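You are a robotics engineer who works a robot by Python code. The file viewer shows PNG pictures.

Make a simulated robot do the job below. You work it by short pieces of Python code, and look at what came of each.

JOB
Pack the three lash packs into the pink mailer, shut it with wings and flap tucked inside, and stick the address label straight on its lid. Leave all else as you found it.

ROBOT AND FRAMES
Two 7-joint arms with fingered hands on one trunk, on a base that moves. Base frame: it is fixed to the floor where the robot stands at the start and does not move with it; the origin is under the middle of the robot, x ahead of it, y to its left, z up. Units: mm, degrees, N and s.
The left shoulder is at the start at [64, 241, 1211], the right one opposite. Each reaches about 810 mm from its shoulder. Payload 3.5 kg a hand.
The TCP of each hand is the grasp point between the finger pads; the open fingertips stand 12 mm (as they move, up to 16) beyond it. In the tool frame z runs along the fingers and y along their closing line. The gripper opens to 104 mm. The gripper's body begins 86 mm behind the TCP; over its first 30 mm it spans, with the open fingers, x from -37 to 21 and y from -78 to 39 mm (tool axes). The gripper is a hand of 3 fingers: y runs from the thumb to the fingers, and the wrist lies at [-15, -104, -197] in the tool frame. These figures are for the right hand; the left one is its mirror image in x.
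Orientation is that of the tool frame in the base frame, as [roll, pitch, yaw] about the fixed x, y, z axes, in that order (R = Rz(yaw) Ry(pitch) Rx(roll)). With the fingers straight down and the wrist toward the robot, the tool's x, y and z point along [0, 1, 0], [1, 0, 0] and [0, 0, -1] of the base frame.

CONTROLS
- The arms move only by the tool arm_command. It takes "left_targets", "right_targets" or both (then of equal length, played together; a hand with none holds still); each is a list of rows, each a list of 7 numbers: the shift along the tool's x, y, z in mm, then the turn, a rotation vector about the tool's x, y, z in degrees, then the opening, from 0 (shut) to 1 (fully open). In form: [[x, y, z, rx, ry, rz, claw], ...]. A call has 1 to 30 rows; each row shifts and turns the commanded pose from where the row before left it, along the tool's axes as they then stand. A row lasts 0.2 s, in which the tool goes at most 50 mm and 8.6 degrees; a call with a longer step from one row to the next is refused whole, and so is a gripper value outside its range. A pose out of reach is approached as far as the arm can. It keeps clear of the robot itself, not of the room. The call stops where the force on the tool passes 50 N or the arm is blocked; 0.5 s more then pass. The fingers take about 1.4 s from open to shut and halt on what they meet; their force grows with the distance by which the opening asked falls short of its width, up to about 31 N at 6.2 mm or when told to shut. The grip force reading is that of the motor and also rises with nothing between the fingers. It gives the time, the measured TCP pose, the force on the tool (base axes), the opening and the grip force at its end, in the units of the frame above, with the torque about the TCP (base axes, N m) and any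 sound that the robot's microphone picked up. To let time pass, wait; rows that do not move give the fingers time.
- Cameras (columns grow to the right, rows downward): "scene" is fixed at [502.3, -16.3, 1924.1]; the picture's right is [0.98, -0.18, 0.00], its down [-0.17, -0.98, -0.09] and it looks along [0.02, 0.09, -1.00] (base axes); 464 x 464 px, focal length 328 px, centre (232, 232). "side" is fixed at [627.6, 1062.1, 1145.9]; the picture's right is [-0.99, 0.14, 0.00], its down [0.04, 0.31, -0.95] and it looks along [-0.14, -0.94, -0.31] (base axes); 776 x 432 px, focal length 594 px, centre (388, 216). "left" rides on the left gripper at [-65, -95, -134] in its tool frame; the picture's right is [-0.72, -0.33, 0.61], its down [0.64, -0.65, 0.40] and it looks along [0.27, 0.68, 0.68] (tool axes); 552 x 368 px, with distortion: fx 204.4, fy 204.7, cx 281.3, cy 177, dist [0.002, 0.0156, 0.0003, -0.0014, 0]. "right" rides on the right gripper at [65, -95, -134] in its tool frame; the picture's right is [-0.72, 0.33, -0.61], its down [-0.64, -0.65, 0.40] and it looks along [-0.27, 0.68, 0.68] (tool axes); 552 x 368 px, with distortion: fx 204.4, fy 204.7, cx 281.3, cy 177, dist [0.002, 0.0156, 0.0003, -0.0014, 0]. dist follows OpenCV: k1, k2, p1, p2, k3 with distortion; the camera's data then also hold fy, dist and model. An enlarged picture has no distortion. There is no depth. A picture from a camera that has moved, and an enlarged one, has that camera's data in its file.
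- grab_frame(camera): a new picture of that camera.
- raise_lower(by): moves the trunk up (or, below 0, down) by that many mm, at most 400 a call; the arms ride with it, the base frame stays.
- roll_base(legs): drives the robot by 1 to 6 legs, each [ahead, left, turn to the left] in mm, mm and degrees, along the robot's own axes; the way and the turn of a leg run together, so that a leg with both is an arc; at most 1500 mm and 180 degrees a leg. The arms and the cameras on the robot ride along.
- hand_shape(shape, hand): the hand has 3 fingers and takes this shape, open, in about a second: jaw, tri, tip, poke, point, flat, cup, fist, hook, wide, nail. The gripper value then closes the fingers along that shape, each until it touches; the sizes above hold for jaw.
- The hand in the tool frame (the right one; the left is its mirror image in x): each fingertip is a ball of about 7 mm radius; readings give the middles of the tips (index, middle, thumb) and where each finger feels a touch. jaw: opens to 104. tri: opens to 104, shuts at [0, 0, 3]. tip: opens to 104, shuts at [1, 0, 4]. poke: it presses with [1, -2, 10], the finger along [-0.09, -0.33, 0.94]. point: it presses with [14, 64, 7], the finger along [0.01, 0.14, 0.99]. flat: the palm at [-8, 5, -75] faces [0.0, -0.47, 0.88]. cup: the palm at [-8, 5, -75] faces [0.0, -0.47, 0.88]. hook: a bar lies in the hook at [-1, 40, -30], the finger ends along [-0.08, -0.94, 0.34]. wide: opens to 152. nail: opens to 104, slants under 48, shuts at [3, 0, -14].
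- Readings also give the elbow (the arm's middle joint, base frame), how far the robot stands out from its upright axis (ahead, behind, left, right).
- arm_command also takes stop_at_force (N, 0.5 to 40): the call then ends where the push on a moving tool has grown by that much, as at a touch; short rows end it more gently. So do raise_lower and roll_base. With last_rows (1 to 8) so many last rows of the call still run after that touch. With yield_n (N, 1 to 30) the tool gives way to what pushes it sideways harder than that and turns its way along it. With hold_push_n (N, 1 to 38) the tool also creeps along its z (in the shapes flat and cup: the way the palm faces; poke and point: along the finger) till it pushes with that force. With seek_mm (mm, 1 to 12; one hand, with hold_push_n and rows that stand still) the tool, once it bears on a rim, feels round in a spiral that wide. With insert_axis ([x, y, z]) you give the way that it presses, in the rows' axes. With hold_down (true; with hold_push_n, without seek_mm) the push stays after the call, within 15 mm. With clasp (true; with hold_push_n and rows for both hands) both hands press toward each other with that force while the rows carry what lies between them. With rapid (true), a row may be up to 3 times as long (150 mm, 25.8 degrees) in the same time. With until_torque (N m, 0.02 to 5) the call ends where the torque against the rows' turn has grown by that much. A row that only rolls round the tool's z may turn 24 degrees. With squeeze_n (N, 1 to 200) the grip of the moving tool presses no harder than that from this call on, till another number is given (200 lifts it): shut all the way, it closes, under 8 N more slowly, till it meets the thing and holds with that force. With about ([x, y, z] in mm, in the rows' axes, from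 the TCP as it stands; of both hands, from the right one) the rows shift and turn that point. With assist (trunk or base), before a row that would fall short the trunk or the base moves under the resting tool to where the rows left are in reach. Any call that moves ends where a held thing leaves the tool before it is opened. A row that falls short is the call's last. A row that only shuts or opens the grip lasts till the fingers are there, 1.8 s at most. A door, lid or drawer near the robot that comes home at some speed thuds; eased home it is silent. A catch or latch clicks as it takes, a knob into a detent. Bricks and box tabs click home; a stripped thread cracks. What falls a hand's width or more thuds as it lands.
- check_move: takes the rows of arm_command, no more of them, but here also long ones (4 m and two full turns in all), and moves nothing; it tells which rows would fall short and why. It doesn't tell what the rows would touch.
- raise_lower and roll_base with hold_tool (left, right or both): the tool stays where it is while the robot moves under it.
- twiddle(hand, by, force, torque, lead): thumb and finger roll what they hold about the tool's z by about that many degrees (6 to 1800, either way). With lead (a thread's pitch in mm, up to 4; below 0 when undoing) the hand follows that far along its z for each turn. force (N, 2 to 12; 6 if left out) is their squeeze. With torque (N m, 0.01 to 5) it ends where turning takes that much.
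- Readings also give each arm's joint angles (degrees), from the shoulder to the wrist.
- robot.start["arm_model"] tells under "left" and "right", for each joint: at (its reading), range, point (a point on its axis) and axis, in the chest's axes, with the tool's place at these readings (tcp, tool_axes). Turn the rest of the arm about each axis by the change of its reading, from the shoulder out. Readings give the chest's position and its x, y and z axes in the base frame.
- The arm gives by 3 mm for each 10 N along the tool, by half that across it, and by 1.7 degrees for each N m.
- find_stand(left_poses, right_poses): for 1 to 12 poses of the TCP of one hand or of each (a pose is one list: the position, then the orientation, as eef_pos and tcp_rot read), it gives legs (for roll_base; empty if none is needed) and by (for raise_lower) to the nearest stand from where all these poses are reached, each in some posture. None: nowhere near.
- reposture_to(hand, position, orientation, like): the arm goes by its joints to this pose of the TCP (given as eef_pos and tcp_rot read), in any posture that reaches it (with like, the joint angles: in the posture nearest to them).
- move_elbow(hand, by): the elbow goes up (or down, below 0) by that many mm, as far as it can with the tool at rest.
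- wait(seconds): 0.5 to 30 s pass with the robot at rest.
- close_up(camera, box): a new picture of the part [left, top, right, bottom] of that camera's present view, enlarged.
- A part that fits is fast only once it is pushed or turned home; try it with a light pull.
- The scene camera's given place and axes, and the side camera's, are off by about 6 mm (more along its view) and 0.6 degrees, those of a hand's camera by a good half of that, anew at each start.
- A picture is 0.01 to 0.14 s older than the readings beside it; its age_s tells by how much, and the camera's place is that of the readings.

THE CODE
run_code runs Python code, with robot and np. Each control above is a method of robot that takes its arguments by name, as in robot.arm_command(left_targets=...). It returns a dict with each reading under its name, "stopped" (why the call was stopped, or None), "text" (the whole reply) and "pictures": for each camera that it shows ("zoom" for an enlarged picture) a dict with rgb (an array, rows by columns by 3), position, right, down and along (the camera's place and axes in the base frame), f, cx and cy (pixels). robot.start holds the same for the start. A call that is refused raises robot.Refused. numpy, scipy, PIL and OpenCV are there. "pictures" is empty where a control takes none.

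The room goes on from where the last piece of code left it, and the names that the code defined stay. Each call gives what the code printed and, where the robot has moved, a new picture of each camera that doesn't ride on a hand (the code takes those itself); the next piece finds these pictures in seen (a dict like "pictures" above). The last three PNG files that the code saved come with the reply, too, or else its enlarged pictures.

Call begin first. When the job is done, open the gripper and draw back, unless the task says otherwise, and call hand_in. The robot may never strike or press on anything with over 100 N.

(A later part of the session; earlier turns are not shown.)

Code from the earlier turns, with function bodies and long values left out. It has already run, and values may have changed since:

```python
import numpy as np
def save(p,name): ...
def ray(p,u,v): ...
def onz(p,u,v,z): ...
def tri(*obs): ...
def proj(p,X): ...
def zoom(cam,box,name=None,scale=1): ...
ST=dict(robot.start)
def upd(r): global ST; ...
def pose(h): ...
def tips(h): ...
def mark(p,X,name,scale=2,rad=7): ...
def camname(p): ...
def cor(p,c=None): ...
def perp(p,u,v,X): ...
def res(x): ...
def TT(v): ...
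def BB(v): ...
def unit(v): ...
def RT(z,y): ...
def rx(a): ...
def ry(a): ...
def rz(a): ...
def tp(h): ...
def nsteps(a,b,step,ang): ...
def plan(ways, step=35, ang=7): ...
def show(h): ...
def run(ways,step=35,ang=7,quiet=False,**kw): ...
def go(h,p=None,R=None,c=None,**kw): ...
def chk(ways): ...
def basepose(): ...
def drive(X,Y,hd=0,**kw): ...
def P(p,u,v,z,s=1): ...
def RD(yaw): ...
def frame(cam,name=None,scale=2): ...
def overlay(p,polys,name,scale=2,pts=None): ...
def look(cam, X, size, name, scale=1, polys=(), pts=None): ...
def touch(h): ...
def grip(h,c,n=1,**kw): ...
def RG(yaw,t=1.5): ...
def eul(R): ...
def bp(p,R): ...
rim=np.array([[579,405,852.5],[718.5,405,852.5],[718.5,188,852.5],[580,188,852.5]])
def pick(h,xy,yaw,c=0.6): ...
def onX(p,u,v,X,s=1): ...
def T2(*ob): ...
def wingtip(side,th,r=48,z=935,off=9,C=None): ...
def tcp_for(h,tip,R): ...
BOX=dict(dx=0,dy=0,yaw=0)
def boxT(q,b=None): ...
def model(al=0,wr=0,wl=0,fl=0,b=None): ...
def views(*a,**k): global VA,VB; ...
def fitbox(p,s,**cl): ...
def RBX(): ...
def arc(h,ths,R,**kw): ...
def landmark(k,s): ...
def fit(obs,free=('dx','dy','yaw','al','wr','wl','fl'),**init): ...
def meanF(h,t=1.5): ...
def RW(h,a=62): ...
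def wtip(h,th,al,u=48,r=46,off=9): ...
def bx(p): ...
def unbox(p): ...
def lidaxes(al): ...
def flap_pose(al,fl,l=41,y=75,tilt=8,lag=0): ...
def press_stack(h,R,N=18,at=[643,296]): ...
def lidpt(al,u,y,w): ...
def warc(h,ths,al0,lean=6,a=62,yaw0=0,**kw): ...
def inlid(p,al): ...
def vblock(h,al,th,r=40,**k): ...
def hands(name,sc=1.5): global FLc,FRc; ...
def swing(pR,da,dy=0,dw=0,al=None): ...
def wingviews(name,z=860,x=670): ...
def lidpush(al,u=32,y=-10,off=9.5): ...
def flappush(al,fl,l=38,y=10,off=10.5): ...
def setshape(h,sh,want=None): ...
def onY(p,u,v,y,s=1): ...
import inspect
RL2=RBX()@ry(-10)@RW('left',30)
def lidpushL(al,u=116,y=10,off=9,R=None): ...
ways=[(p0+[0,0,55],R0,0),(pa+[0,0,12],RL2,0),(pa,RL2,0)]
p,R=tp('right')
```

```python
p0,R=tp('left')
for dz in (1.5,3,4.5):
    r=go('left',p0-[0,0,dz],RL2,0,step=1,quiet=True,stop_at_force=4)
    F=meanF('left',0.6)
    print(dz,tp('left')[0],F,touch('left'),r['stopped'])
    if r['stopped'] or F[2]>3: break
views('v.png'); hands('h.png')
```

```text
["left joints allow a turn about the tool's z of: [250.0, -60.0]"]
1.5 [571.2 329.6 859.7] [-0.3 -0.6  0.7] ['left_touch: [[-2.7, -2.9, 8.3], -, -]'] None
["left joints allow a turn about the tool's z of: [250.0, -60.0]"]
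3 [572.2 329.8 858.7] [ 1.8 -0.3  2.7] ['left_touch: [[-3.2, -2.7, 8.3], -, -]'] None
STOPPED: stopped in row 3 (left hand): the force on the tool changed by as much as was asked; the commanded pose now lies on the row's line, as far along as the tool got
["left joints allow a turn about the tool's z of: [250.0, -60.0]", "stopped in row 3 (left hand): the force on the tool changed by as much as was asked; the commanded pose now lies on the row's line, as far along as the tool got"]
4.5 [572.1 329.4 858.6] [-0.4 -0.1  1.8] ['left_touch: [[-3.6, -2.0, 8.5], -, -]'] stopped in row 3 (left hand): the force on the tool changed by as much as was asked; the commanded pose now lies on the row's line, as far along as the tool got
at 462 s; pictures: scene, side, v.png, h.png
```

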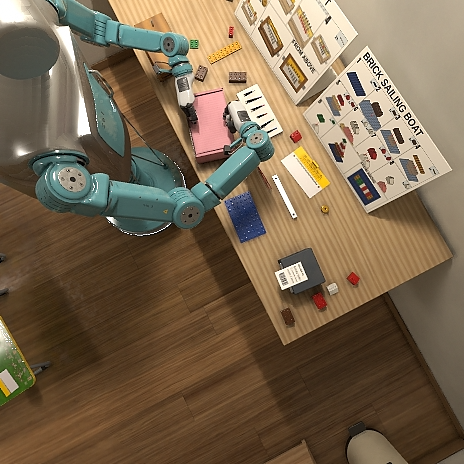

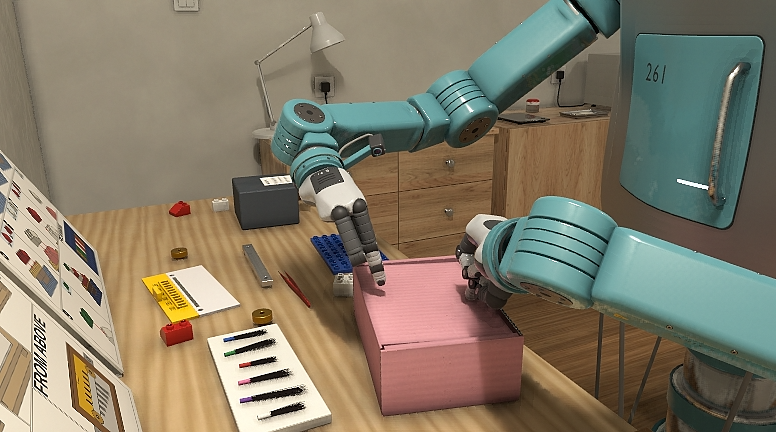

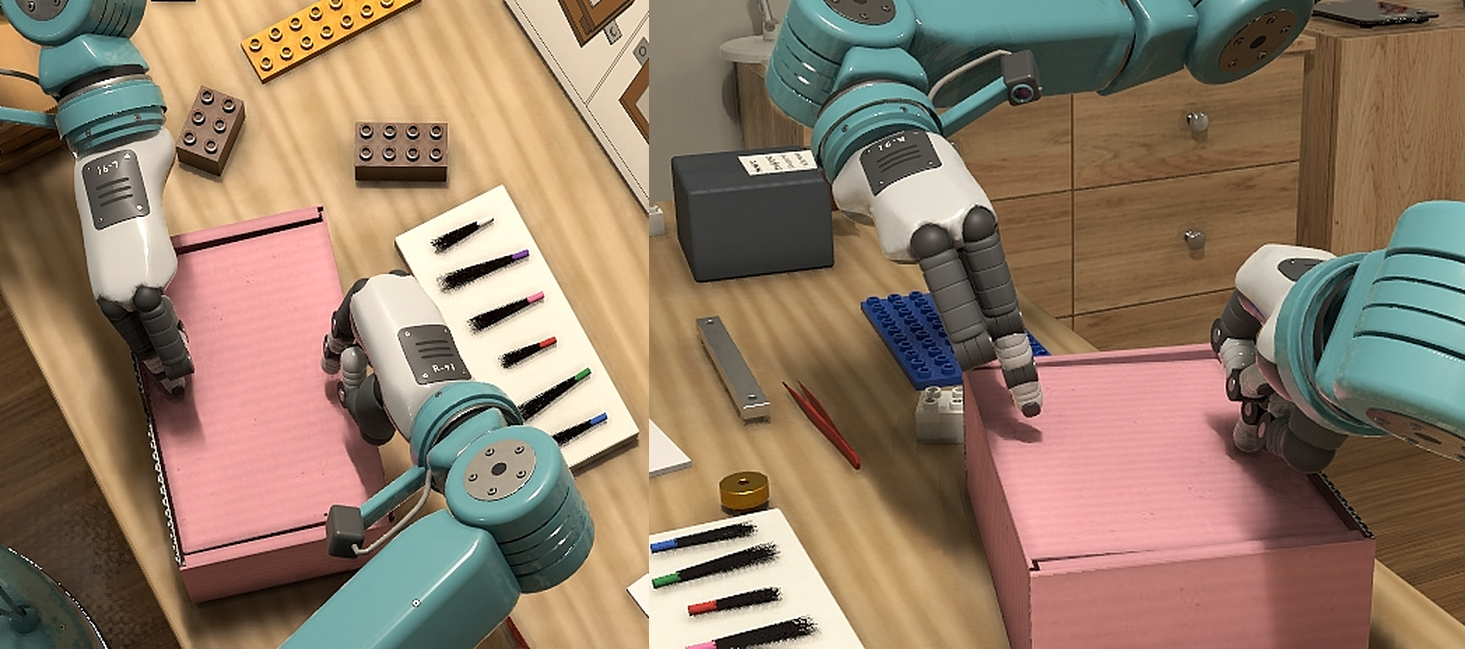

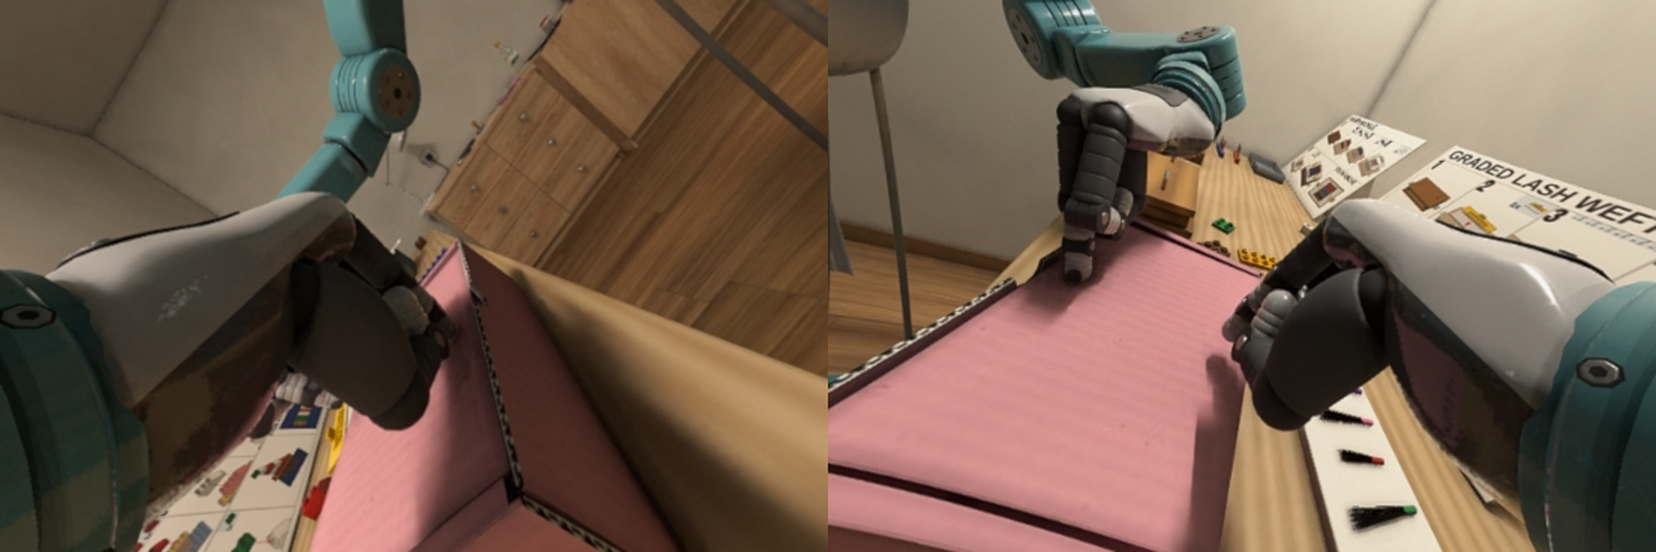

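```python
print(meanF('left',10)); 
p0,R=tp('left')
for dz in (4,8,12):
    r=go('left',p0+[0,0,dz],RL2,0,step=1,quiet=True)
    F=meanF('left',1)
    print(dz,tp('left')[0],F,touch('left'),r['stopped'])
views('v.png'); hands('h.png')
```

```text
[ 0.3 -0.3  1.5]
["left joints allow a turn about the tool's z of: [250.0, -60.0]"]
4 [572.6 328.5 861.5] [ 0.7  0.1 -0.1] [] None
["left joints allow a turn about the tool's z of: [250.0, -60.0]"]
8 [572.8 330.4 865.9] [-0.1 -0.1  0.6] [] None
["left joints allow a turn about the tool's z of: [250.0, -60.0]"]
12 [572.3 327.8 869.3] [0.5 0.3 0.6] [] None
at 479 s; pictures: scene, side, v.png, h.png
```

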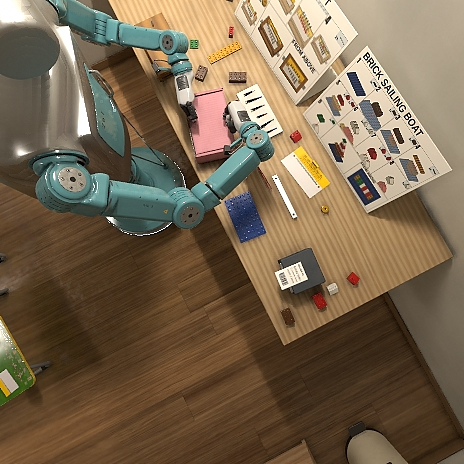

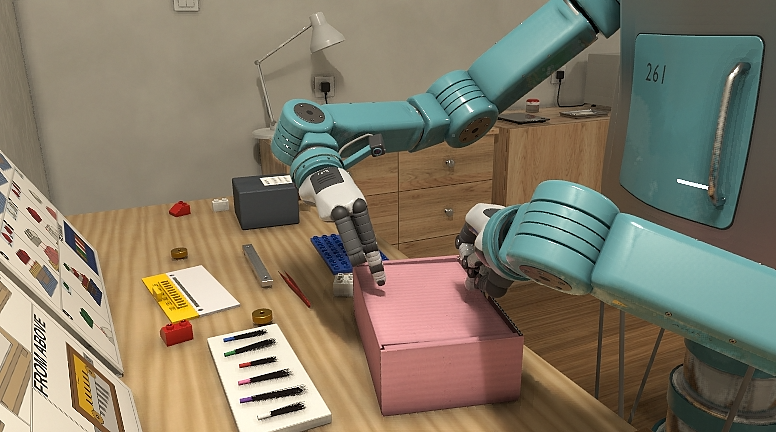

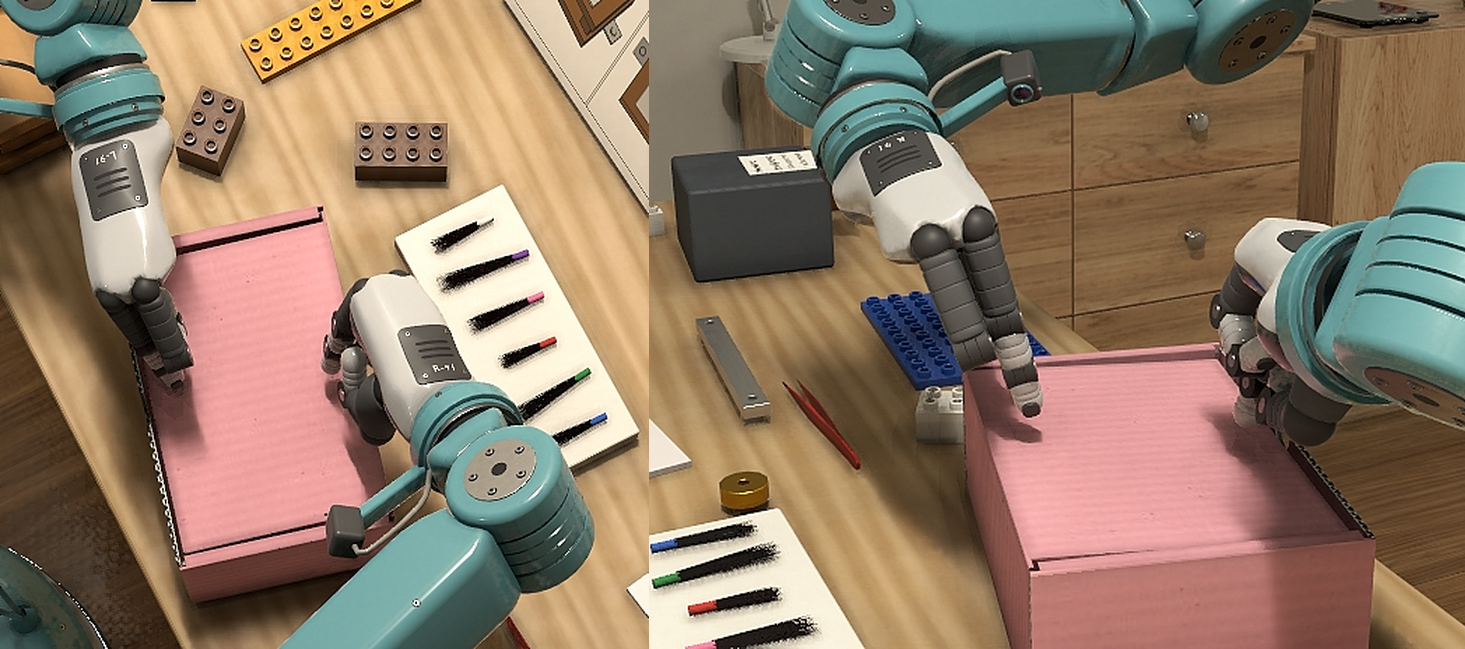

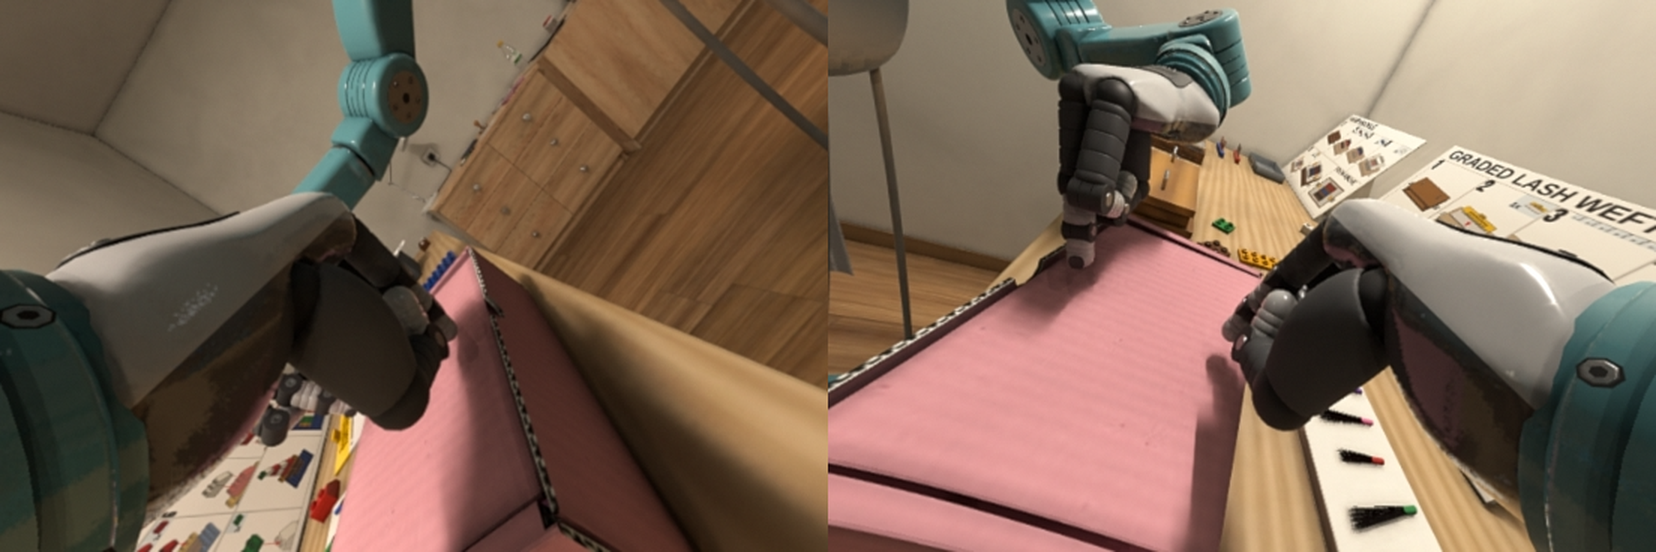

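```python
pl,Rl=tp('left'); pr,Rr=tp('right')
ways={'left':[(pl+[0,0,40],Rl,0),(pl+[-40,110,70],Rl,0)],'right':[(pr+[0,0,40],Rr,0),(pr+[-90,-170,70],Rr,0)]}
c=chk(ways)
run(ways,step=30)
robot.wait(seconds=5)
views('v.png',[boxT(rim)] , hands=False) if False else None
A=look('scene',boxT([649,296,850]),330,'a.png',2,[boxT(rim)])
B=look('side',boxT([649,296,820]),330,'b.png',1.5,[boxT(rim)])
```

```text
every row is in reach
left fingertips at the last pose, as now bent (base frame): [[384.0, 570.0, 937.0], [386.0, 598.0, 980.0], [373.0, 594.0, 972.0]]
right fingertips at the last pose, as now bent (base frame): [[516.0, 273.0, 944.0], [544.0, 253.0, 983.0], [528.0, 255.0, 983.0]]
["left joints allow a turn about the tool's z of: [180.0, -40.0]", "right joints allow a turn about the tool's z of: [240.0, -110.0]"]
left t=480.9 T [531.9 438.9 939.4] z [0.02, -0.52, -0.85] y [-0.29, -0.82, 0.49] F [-0.4 -0.4  0.2] gap 0.2 grip 0.0 q [3.0, 40.0, -11.0, 132.0, 93.0, -67.0, -62.0]
right t=480.9 T [575.  110.9 946.3] z [-0.24, 0.41, -0.88] y [0.33, 0.89, 0.33] F [ 0.4 -0.1  0.3] gap 0.0 grip 0.1 q [44.0, 44.0, -31.0, 86.0, 112.0, -90.0, -54.0]
at 486 s; pictures: scene, side, a.png, b.png
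```

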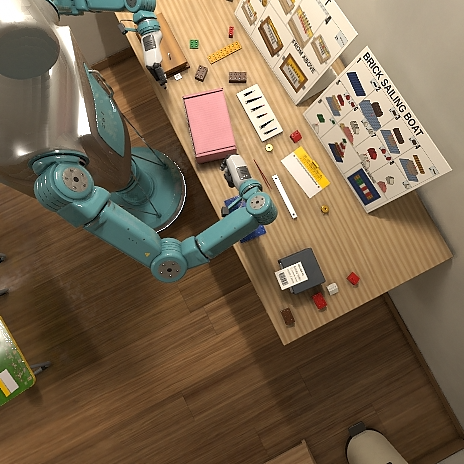

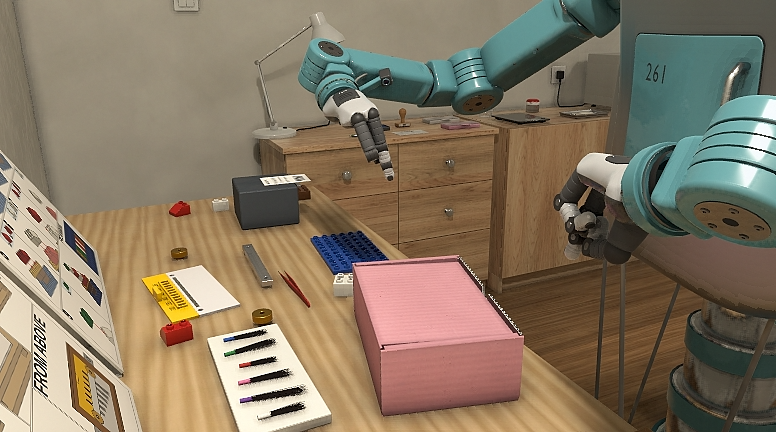

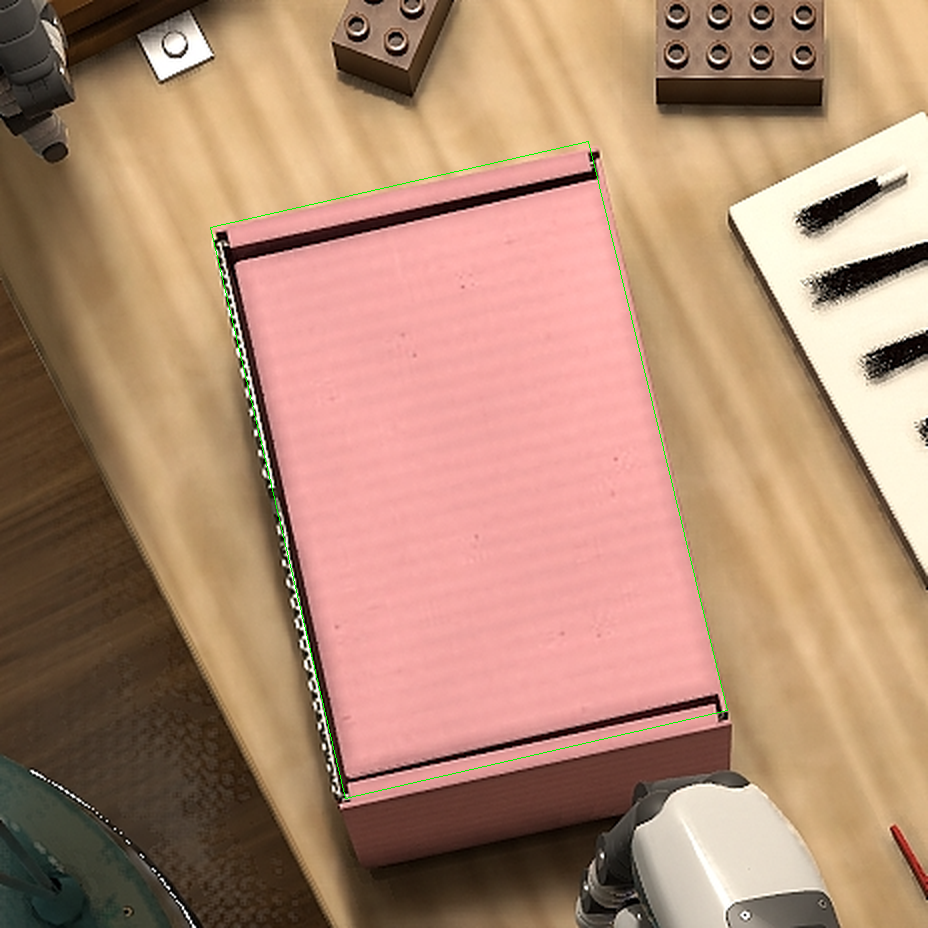

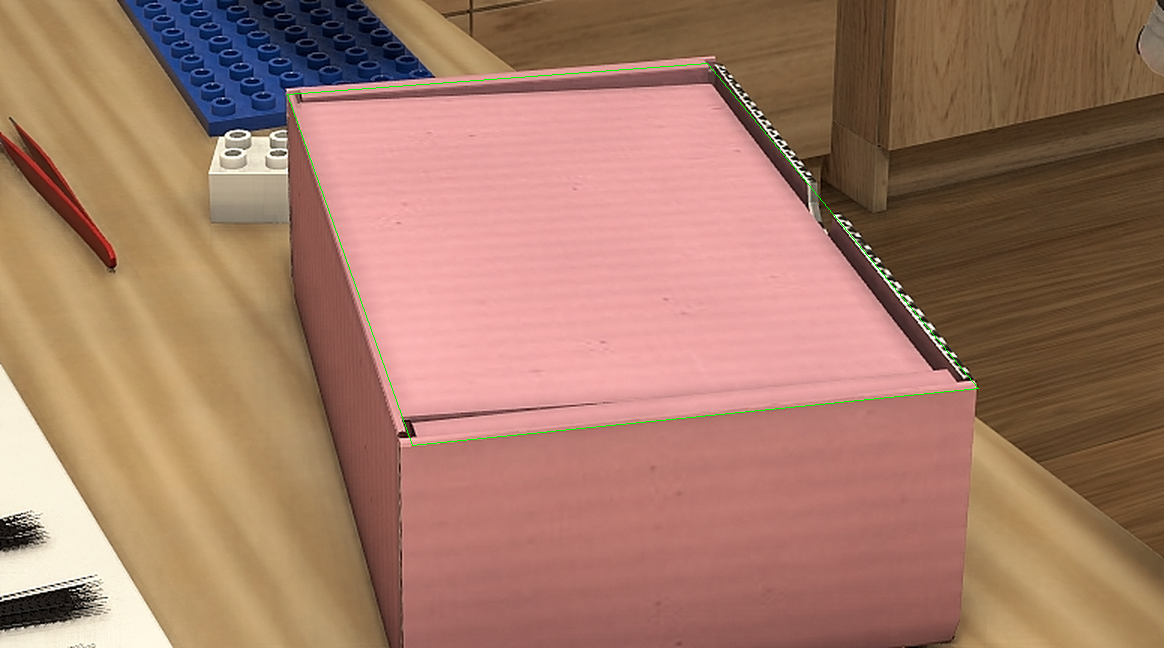

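```python
fit([(A,2,{'FL':(213,231),'FR':(339,803),'BR':(730,719),'BL':(598,147)}),(B,1.5,{'FL':(976,386),'FR':(714,59),'BR':(287,90),'BL':(402,443)})],free=('dx','dy','yaw'))
RPr=ry(-18)@RW('right',35); RPl=ry(-18)@RW('left',35)
print(RPr.round(2),RPl.round(2))
def pushw(b,off=8,z=824):
    return {'right':(tcp_for('right',boxT([578-off,296-78,z],b),RPr),RPr,0),'left':(tcp_for('left',boxT([578-off,296+78,z],b),RPl),RPl,0)}
w0=pushw(BOX,22,900); w1=pushw(BOX,22); w2=pushw({'dx':0,'dy':6,'yaw':0})
print(w1,w2)
c=chk({h:[w0[h],w1[h],w2[h]] for h in w0})
```

```text
{'dx': -34.6, 'dy': 8.5, 'yaw': -14.5, 'al': 54.1, 'wr': 88.7, 'wl': 91.8, 'fl': 60.3} res [0.5 1.  1.1 1.1 0.8 1.2 0.8 0.7]
[[-0.9 -0.2  0.2]
 [ 0.   0.8  0.6]
 [-0.3  0.6 -0.8]] [[ 0.9 -0.2  0.2]
 [ 0.  -0.8 -0.6]
 [ 0.3  0.6 -0.8]]
{'right': (array([505.6, 249.8, 827. ]), array([[-1. , -0.2,  0.3],
       [ 0. ,  0.8,  0.6],
       [-0.3,  0.5, -0.8]]), 0), 'left': (array([544.5, 405.6, 827. ]), array([[ 1. , -0.2,  0.3],
       [ 0. , -0.8, -0.6],
       [ 0.3,  0.5, -0.8]]), 0)} {'right': (array([570.7, 221.7, 827. ]), array([[-1. , -0.2,  0.3],
       [ 0. ,  0.8,  0.6],
       [-0.3,  0.5, -0.8]]), 0), 'left': (array([570.7, 382.3, 827. ]), array([[ 1. , -0.2,  0.3],
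       [ 0. , -0.8, -0.6],
       [ 0.3,  0.5, -0.8]]), 0)}
every row is in reach
left fingertips at the last pose, as now bent (base frame): [[439.0, 526.0, 825.0], [428.0, 556.0, 865.0], [417.0, 549.0, 856.0]]
right fingertips at the last pose, as now bent (base frame): [[482.0, 378.0, 824.0], [490.0, 346.0, 864.0], [476.0, 347.0, 855.0]]
at 486 s; pictures: scene, side
```

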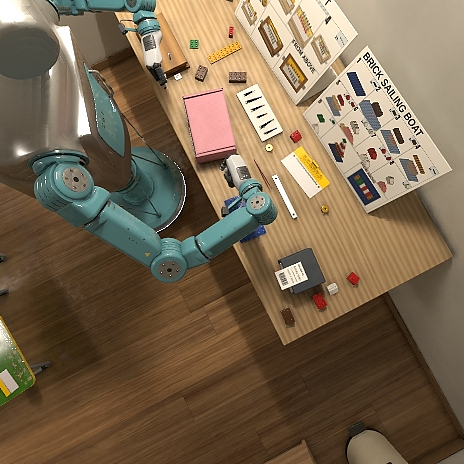

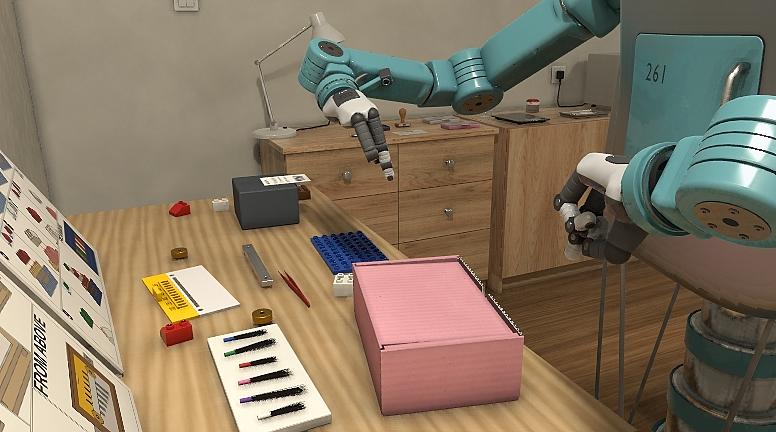

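```python
w0=pushw(BOX,22,910); w1=pushw(BOX,22,828)
run({h:[w0[h]] for h in w0},step=30,quiet=True)
r=run({h:[w1[h]] for h in w0},step=10,stop_at_force=4)
views('v.png',[boxT(rim)])
```

```text
["left joints allow a turn about the tool's z of: [190.0, -60.0]", "right joints allow a turn about the tool's z of: [90.0, -180.0]"]
["left joints allow a turn about the tool's z of: [190.0, -60.0]", "right joints allow a turn about the tool's z of: [120.0, -220.0]"]
right t=491.5 T [504.3 252.3 830.4] z [0.25, 0.57, -0.78] y [-0.18, 0.82, 0.54] F [ 0.  -0.5  0. ] gap 0.0 grip 0.2 q [10.0, 36.0, -27.0, 104.0, 105.0, -69.0, -103.0]
left t=491.5 T [542.6 406.8 832.6] z [0.26, -0.57, -0.78] y [-0.18, -0.82, 0.54] F [ 0.2 -0.8 -0.2] gap 0.2 grip 0.0 q [-11.0, 28.0, -16.0, 119.0, 85.0, -48.0, -89.0]
at 492 s; pictures: scene, side, v.png
```

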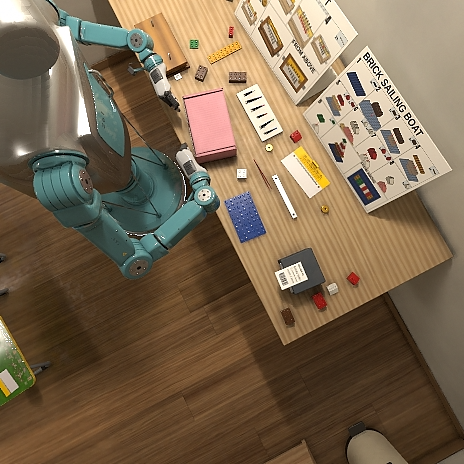

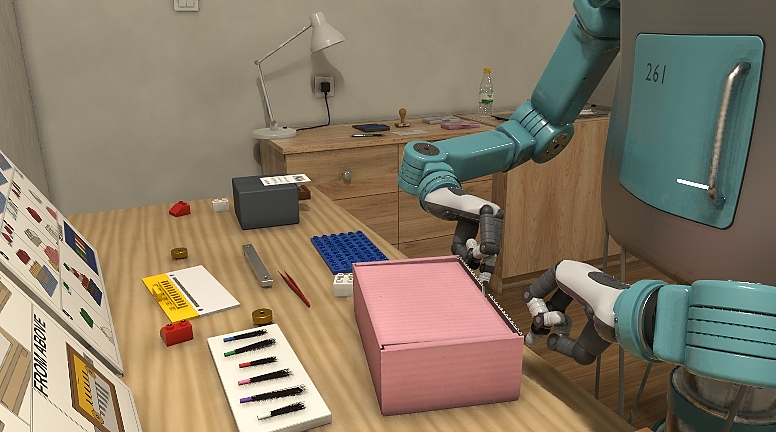

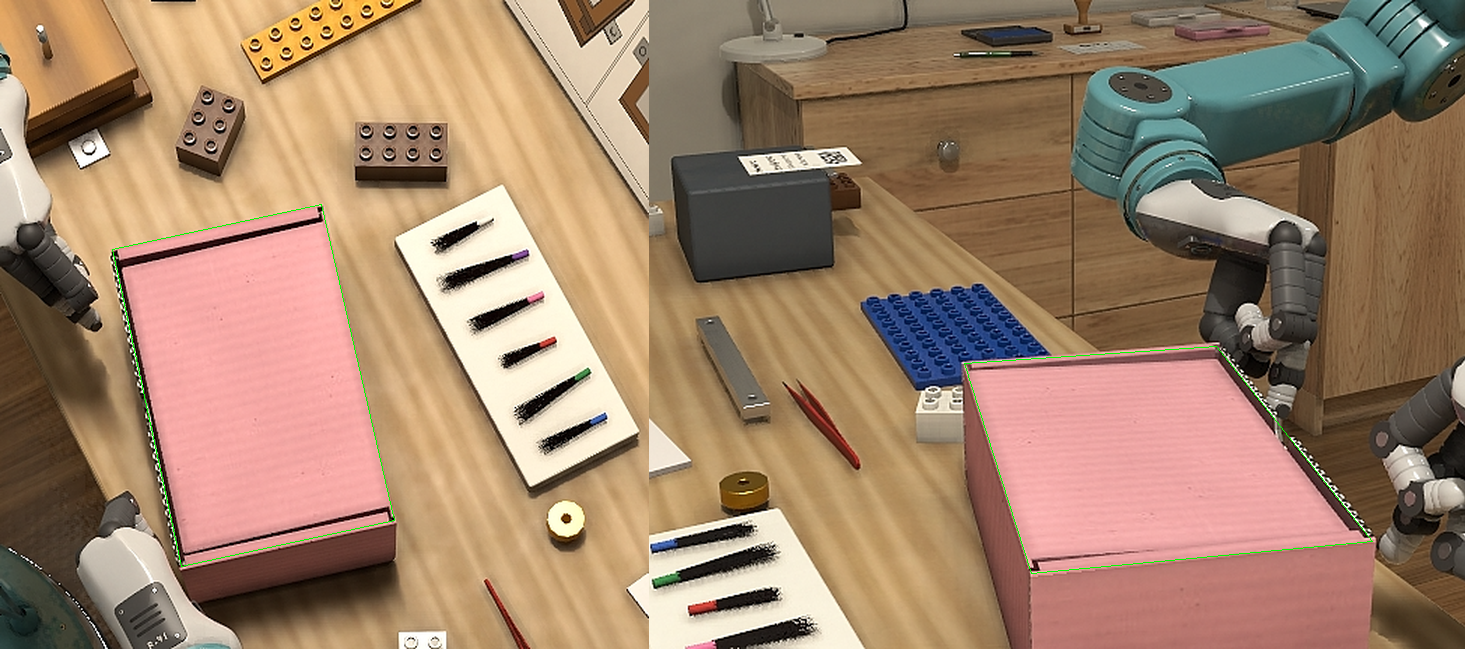

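```python
b0=dict(BOX); b1={'dx':-3,'dy':5,'yaw':0}
seq=[pushw({k:b0[k]+(b1[k]-b0[k])*t for k in b0},8,828) for t in (0,.25,.5,.75,1)]
r=run({h:[w[h] for w in seq] for h in ('left','right')},step=4,stop_at_force=5)
print(touch('left'),touch('right'))
views('v.png',[boxT(rim,b1)])
```

```text
["left joints allow a turn about the tool's z of: [250.0, -60.0]", "right joints allow a turn about the tool's z of: [70.0, -120.0]"]
left t=496.1 T [569.3 379.7 829.3] z [0.25, -0.58, -0.78] y [-0.17, -0.82, 0.55] F [0.  0.1 0.1] gap 0.2 grip 0.1 q [-3.0, 25.0, -19.0, 114.0, 82.0, -49.0, -86.0]
right t=496.1 T [569.8 218.8 831.7] z [0.25, 0.57, -0.78] y [-0.18, 0.82, 0.54] F [-0.4  0.4 -0.5] gap 0.0 grip 0.1 q [22.0, 31.0, -27.0, 88.0, 107.0, -76.0, -106.0]
[] []
at 496 s; pictures: scene, side, v.png
```

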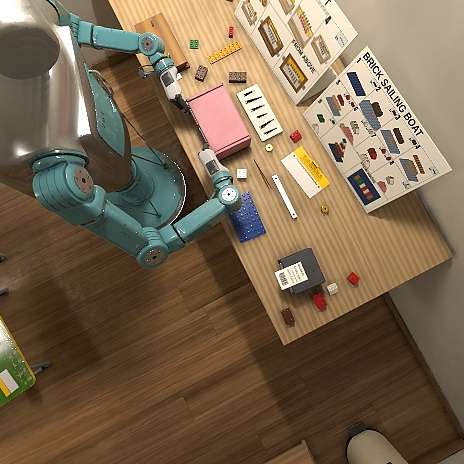

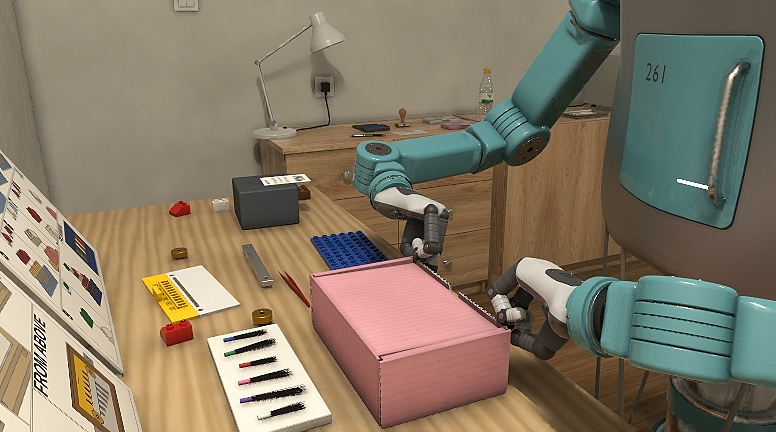

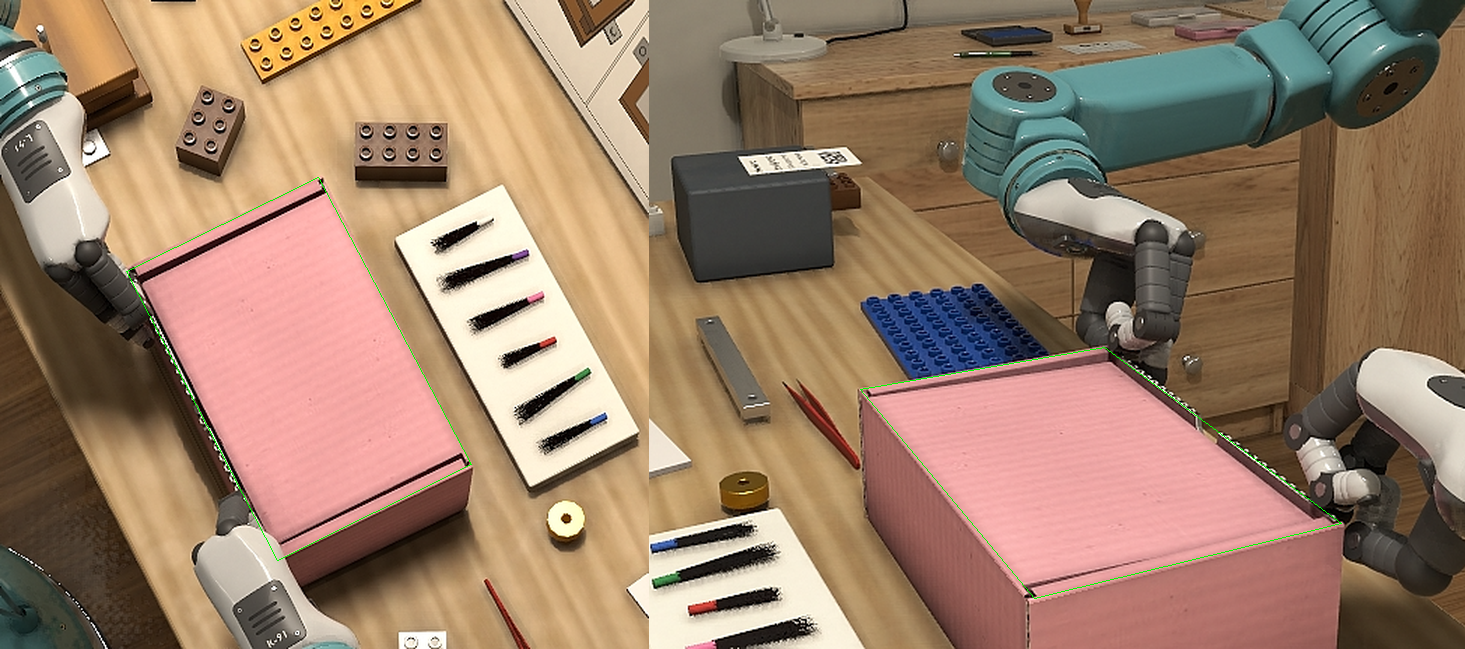

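```python
BOX.update(b1)
pl,Rl=tp('left'); pr,Rr=tp('right')
ways={'left':[(pl+[-20,0,3],Rl,0),(pl+[-25,10,110],Rl,0),(pl+[-50,120,150],Rl,0)],'right':[(pr+[-20,0,3],Rr,0),(pr+[-25,-10,110],Rr,0),(pr+[-30,-120,150],Rr,0)]}
run(ways,step=25)
A=look('scene',boxT([649,296,850]),330,'a.png',2,[boxT(rim)])
LA=look('scene',[640,-285,854],230,'b.png',2)
LB=look('side',[640,-285,840],260,'c.png',1.5)
```

```text
['left hand out of reach, approached as far as the arm can: row 10 (row 10: joint 4 at its end (1 is at the shoulder); short by 12.0 mm and 0.0 degrees)', "left joints allow a turn about the tool's z of: [130.0, 0.0]", "right joints allow a turn about the tool's z of: [70.0, -120.0]"]
left t=499.0 T [525.1 467.  968.7] z [0.25, -0.57, -0.78] y [-0.17, -0.82, 0.55] F [0.7 0.1 0.2] gap 0.2 grip 0.0 q [-18.0, 40.0, 6.0, 144.0, 92.0, -55.0, -67.0]
right t=499.0 T [539.8 122.1 973.3] z [0.25, 0.57, -0.78] y [-0.18, 0.82, 0.54] F [-0.4  0.   0.4] gap 0.0 grip 0.1 q [23.0, 50.0, -14.0, 102.0, 124.0, -84.0, -93.0]
at 499 s; pictures: scene, side, a.png, b.png, c.png
```

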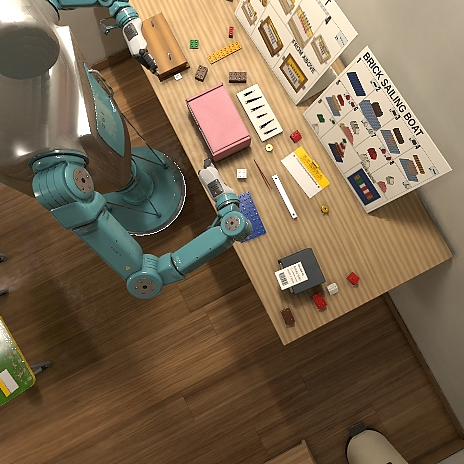

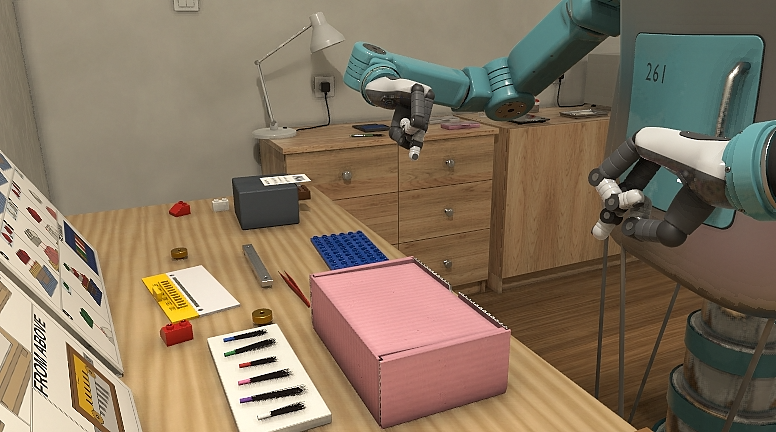

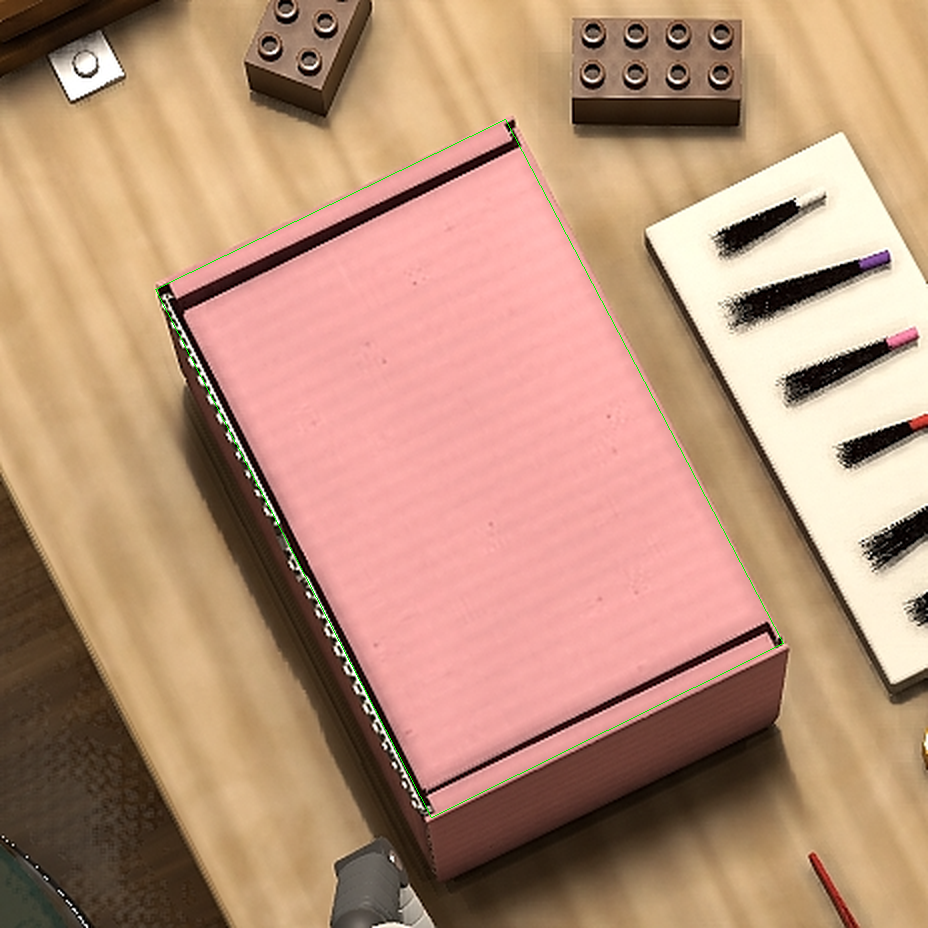

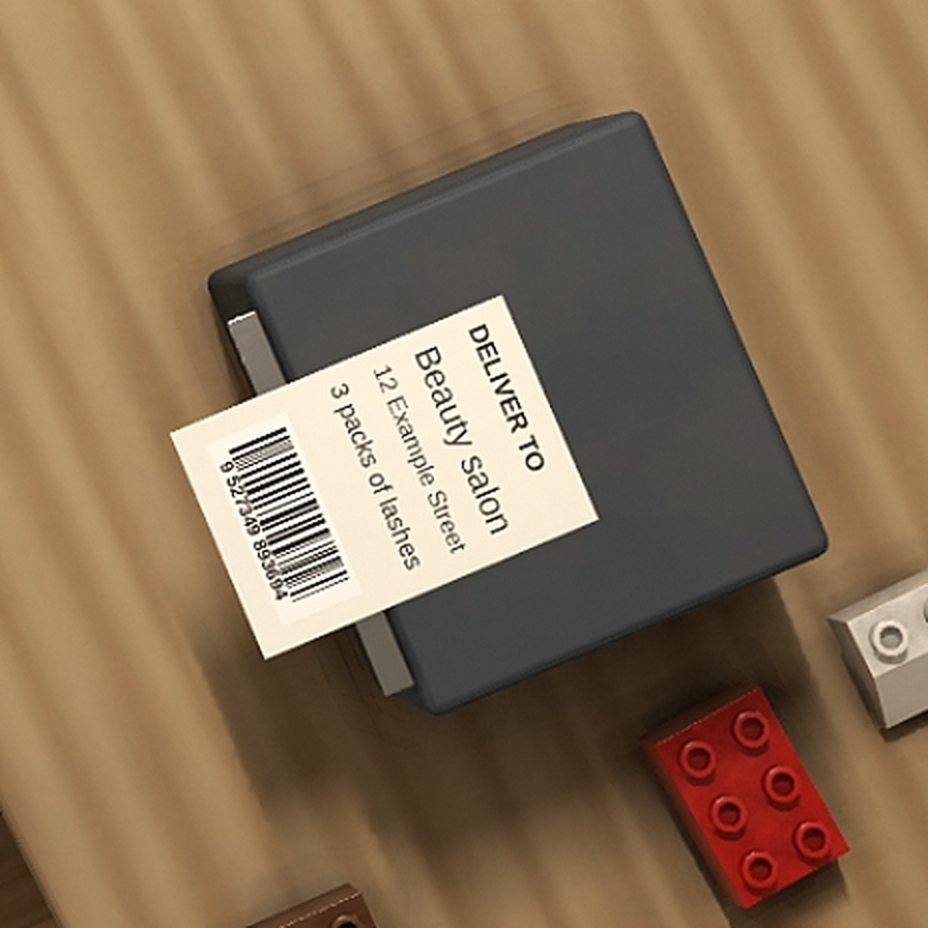

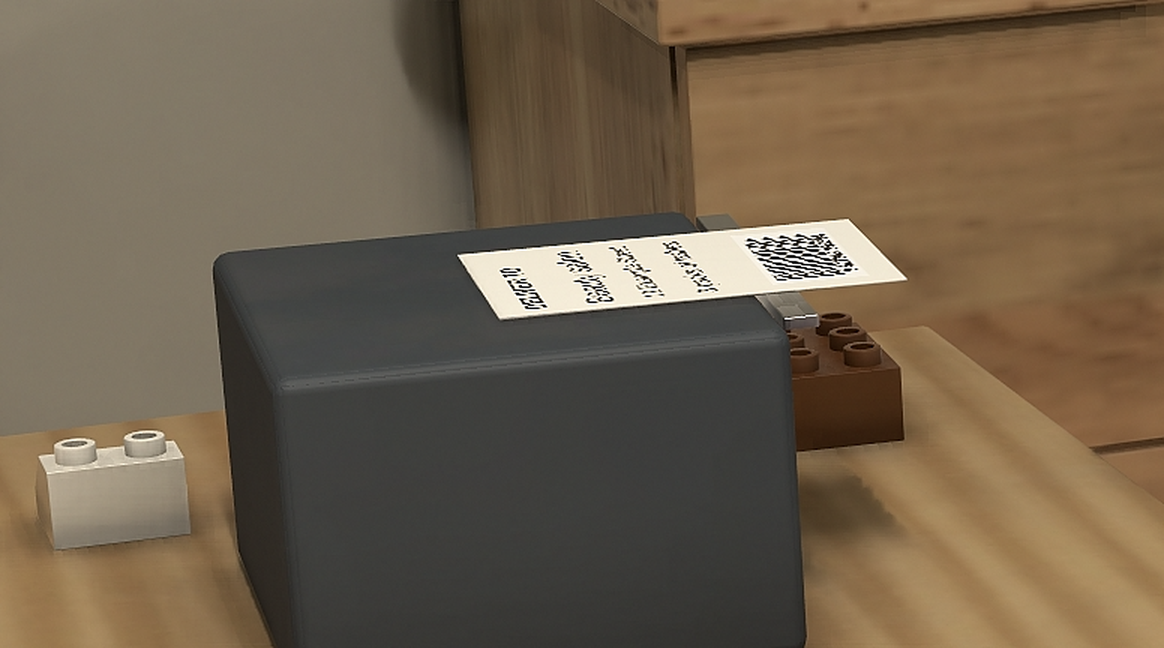

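```python
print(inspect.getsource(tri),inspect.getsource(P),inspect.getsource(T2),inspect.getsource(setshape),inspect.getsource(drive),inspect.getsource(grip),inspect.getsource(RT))
cs={'NL':((170,433),(907,280)),'NR':((265,659),(850,219)),'FR':((599,518),(457,254)),'FL':((503,294),(499,319))}
for k,(a,b) in cs.items():
    print(k,T2(LA,*a,2,LB,*b,1.5) if False else '', P(LA,*a,854.5,2))
fit([(A,2,{'FL':(157,289),'FR':(428,821),'BR':(788,646),'BL':(514,119)})],free=('dx','dy','yaw'))
```

```text
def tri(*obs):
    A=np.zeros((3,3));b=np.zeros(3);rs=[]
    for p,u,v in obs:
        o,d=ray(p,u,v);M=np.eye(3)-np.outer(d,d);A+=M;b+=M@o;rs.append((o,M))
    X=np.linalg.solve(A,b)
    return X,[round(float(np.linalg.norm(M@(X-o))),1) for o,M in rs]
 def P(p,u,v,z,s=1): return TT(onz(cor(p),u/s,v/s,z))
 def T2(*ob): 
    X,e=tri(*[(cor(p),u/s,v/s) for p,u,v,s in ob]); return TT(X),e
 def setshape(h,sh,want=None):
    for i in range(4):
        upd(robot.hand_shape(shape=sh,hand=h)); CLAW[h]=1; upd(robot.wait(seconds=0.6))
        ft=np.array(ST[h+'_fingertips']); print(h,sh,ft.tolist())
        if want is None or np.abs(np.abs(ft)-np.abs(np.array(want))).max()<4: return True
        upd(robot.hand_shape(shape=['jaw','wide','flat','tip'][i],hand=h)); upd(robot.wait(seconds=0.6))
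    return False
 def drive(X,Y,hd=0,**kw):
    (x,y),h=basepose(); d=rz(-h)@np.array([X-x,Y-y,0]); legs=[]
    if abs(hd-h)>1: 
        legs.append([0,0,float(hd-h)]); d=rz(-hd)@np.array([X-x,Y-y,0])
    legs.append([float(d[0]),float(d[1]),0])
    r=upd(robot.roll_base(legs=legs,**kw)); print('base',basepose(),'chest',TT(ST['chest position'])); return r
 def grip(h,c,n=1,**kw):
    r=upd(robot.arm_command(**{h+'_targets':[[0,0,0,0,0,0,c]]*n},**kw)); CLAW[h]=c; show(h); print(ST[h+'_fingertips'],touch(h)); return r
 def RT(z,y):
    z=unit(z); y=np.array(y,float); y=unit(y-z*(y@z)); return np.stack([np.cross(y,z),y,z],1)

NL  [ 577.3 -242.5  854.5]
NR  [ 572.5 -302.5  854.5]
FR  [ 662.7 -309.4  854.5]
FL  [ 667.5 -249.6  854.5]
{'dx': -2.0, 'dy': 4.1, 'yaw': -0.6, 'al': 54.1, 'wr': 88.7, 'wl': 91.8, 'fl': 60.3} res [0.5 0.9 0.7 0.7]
at 499 s; pictures: none, as the robot has not moved
```

```python
LC={}
for k,(a,b) in cs.items():
    X,e=T2((LA,*a,2),(LB,*b,1.5)); LC[k]=X; print(k,X,e)
print('bar', T2((LA,229,321,2),(LB,818,318,1.5)),T2((LA,254,312,2),(LB,785,320,1.5)),P(LA,229,321,852,2),P(LA,387,696,852,2),P(LA,413,686,852,2))
print(basepose(), ST['chest position'])
print(robot.start['arm_model']['right'])
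```

```text
NL [ 577.2 -242.5  854.4] [0.1, 0.1]
NR [ 572.2 -302.4  854.6] [0.2, 0.2]
FR [ 662.7 -309.4  854.2] [0.1, 0.1]
FL [ 667.4 -249.6  853.8] [0.3, 0.3]
bar (array([ 603.3, -224.5,  852.8]), [0.3, 0.3]) (array([ 610.1, -225.5,  852.9]), [0.0, 0.0]) [ 603.6 -224.7  852. ] [ 595.5 -324.6  852. ] [ 602.4 -325.4  852. ]
(array([207.4, 407.6]), np.float64(-12.8)) [130.1, 453.8, 1215.3]
{'at': [18.94, 53.97, 9.23, 111.28, 52.59, -85.07, 11.92], 'range': [[-66.0, 170.0], [-23.0, 147.0], [-147.0, 147.0], [2.0, 144.0], [-164.0, 164.0], [-115.0, 115.0], [-172.0, 172.0]], 'point': [[20.0, -173.5, 0.0], [20.0, -240.5, 0.0], [37.3, -313.7, -50.3], [103.2, -487.1, -155.1], [185.4, -491.5, -110.6], [329.6, -452.6, 5.8], [367.8, -452.5, -33.7]], 'axis': [[0.0, -1.0, 0.0], [-0.9458, 0.0, -0.3246], [0.1909, -0.8087, -0.5563], [-0.4109, -0.5806, 0.7029], [0.7614, 0.2056, 0.6148], [0.1486, -0.9785, 0.1431], [0.6942, 0.0002, -0.7198]], 'slides': [False, False, False, False, False, False, False], 'tcp': [457.2, -437.4, -177.3], 'tool_axes': [[0.0001, 1.0, 0.0003], [0.9926, -0.0001, 0.1212], [0.1212, 0.0003, -0.9926]]}
at 499 s; pictures: none, as the robot has not moved
```

```python
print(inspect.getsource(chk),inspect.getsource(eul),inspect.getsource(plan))
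JAW=[[6,59,3],[-11,59,4],[0,-60,2]]
setshape('right','jaw',JAW)
(x,y),h=basepose()
drive(90,y,h)
drive(60,-20,0)
show('left');show('right')
LY=-4.65
Ldir=rz(LY)@np.array([1.,0,0]); Lnear=np.array([574.8,-272.5,854.4])
RU=rz(LY)@RT([1,0,0],[0,0,-1])
print(RU.round(2))
```

```text
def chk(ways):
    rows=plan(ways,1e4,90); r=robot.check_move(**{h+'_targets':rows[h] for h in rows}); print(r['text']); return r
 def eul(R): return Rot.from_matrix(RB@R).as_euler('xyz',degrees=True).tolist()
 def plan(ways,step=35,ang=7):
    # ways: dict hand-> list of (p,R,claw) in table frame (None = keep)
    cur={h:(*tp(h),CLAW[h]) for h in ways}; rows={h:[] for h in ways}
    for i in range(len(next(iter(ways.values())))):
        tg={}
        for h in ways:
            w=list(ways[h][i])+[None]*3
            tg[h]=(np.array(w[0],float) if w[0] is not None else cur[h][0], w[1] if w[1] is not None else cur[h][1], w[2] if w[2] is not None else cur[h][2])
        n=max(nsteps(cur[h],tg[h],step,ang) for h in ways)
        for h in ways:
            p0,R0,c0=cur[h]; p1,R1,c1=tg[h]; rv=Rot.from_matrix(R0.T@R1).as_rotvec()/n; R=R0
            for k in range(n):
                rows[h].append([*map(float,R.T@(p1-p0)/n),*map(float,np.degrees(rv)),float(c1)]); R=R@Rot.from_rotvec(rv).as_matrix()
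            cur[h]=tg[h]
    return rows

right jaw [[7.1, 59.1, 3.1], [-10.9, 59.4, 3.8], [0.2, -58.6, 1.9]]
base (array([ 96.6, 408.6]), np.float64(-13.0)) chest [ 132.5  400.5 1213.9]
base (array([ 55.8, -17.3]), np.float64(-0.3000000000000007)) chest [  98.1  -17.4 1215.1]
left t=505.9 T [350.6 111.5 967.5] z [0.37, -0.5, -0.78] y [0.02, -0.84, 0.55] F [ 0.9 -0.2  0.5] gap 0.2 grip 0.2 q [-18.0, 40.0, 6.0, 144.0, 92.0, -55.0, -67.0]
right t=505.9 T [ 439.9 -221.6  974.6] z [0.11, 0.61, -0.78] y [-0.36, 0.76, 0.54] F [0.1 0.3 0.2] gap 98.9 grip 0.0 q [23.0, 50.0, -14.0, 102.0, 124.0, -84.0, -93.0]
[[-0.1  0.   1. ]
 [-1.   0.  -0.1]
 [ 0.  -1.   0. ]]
at 506 s; pictures: scene, side
```

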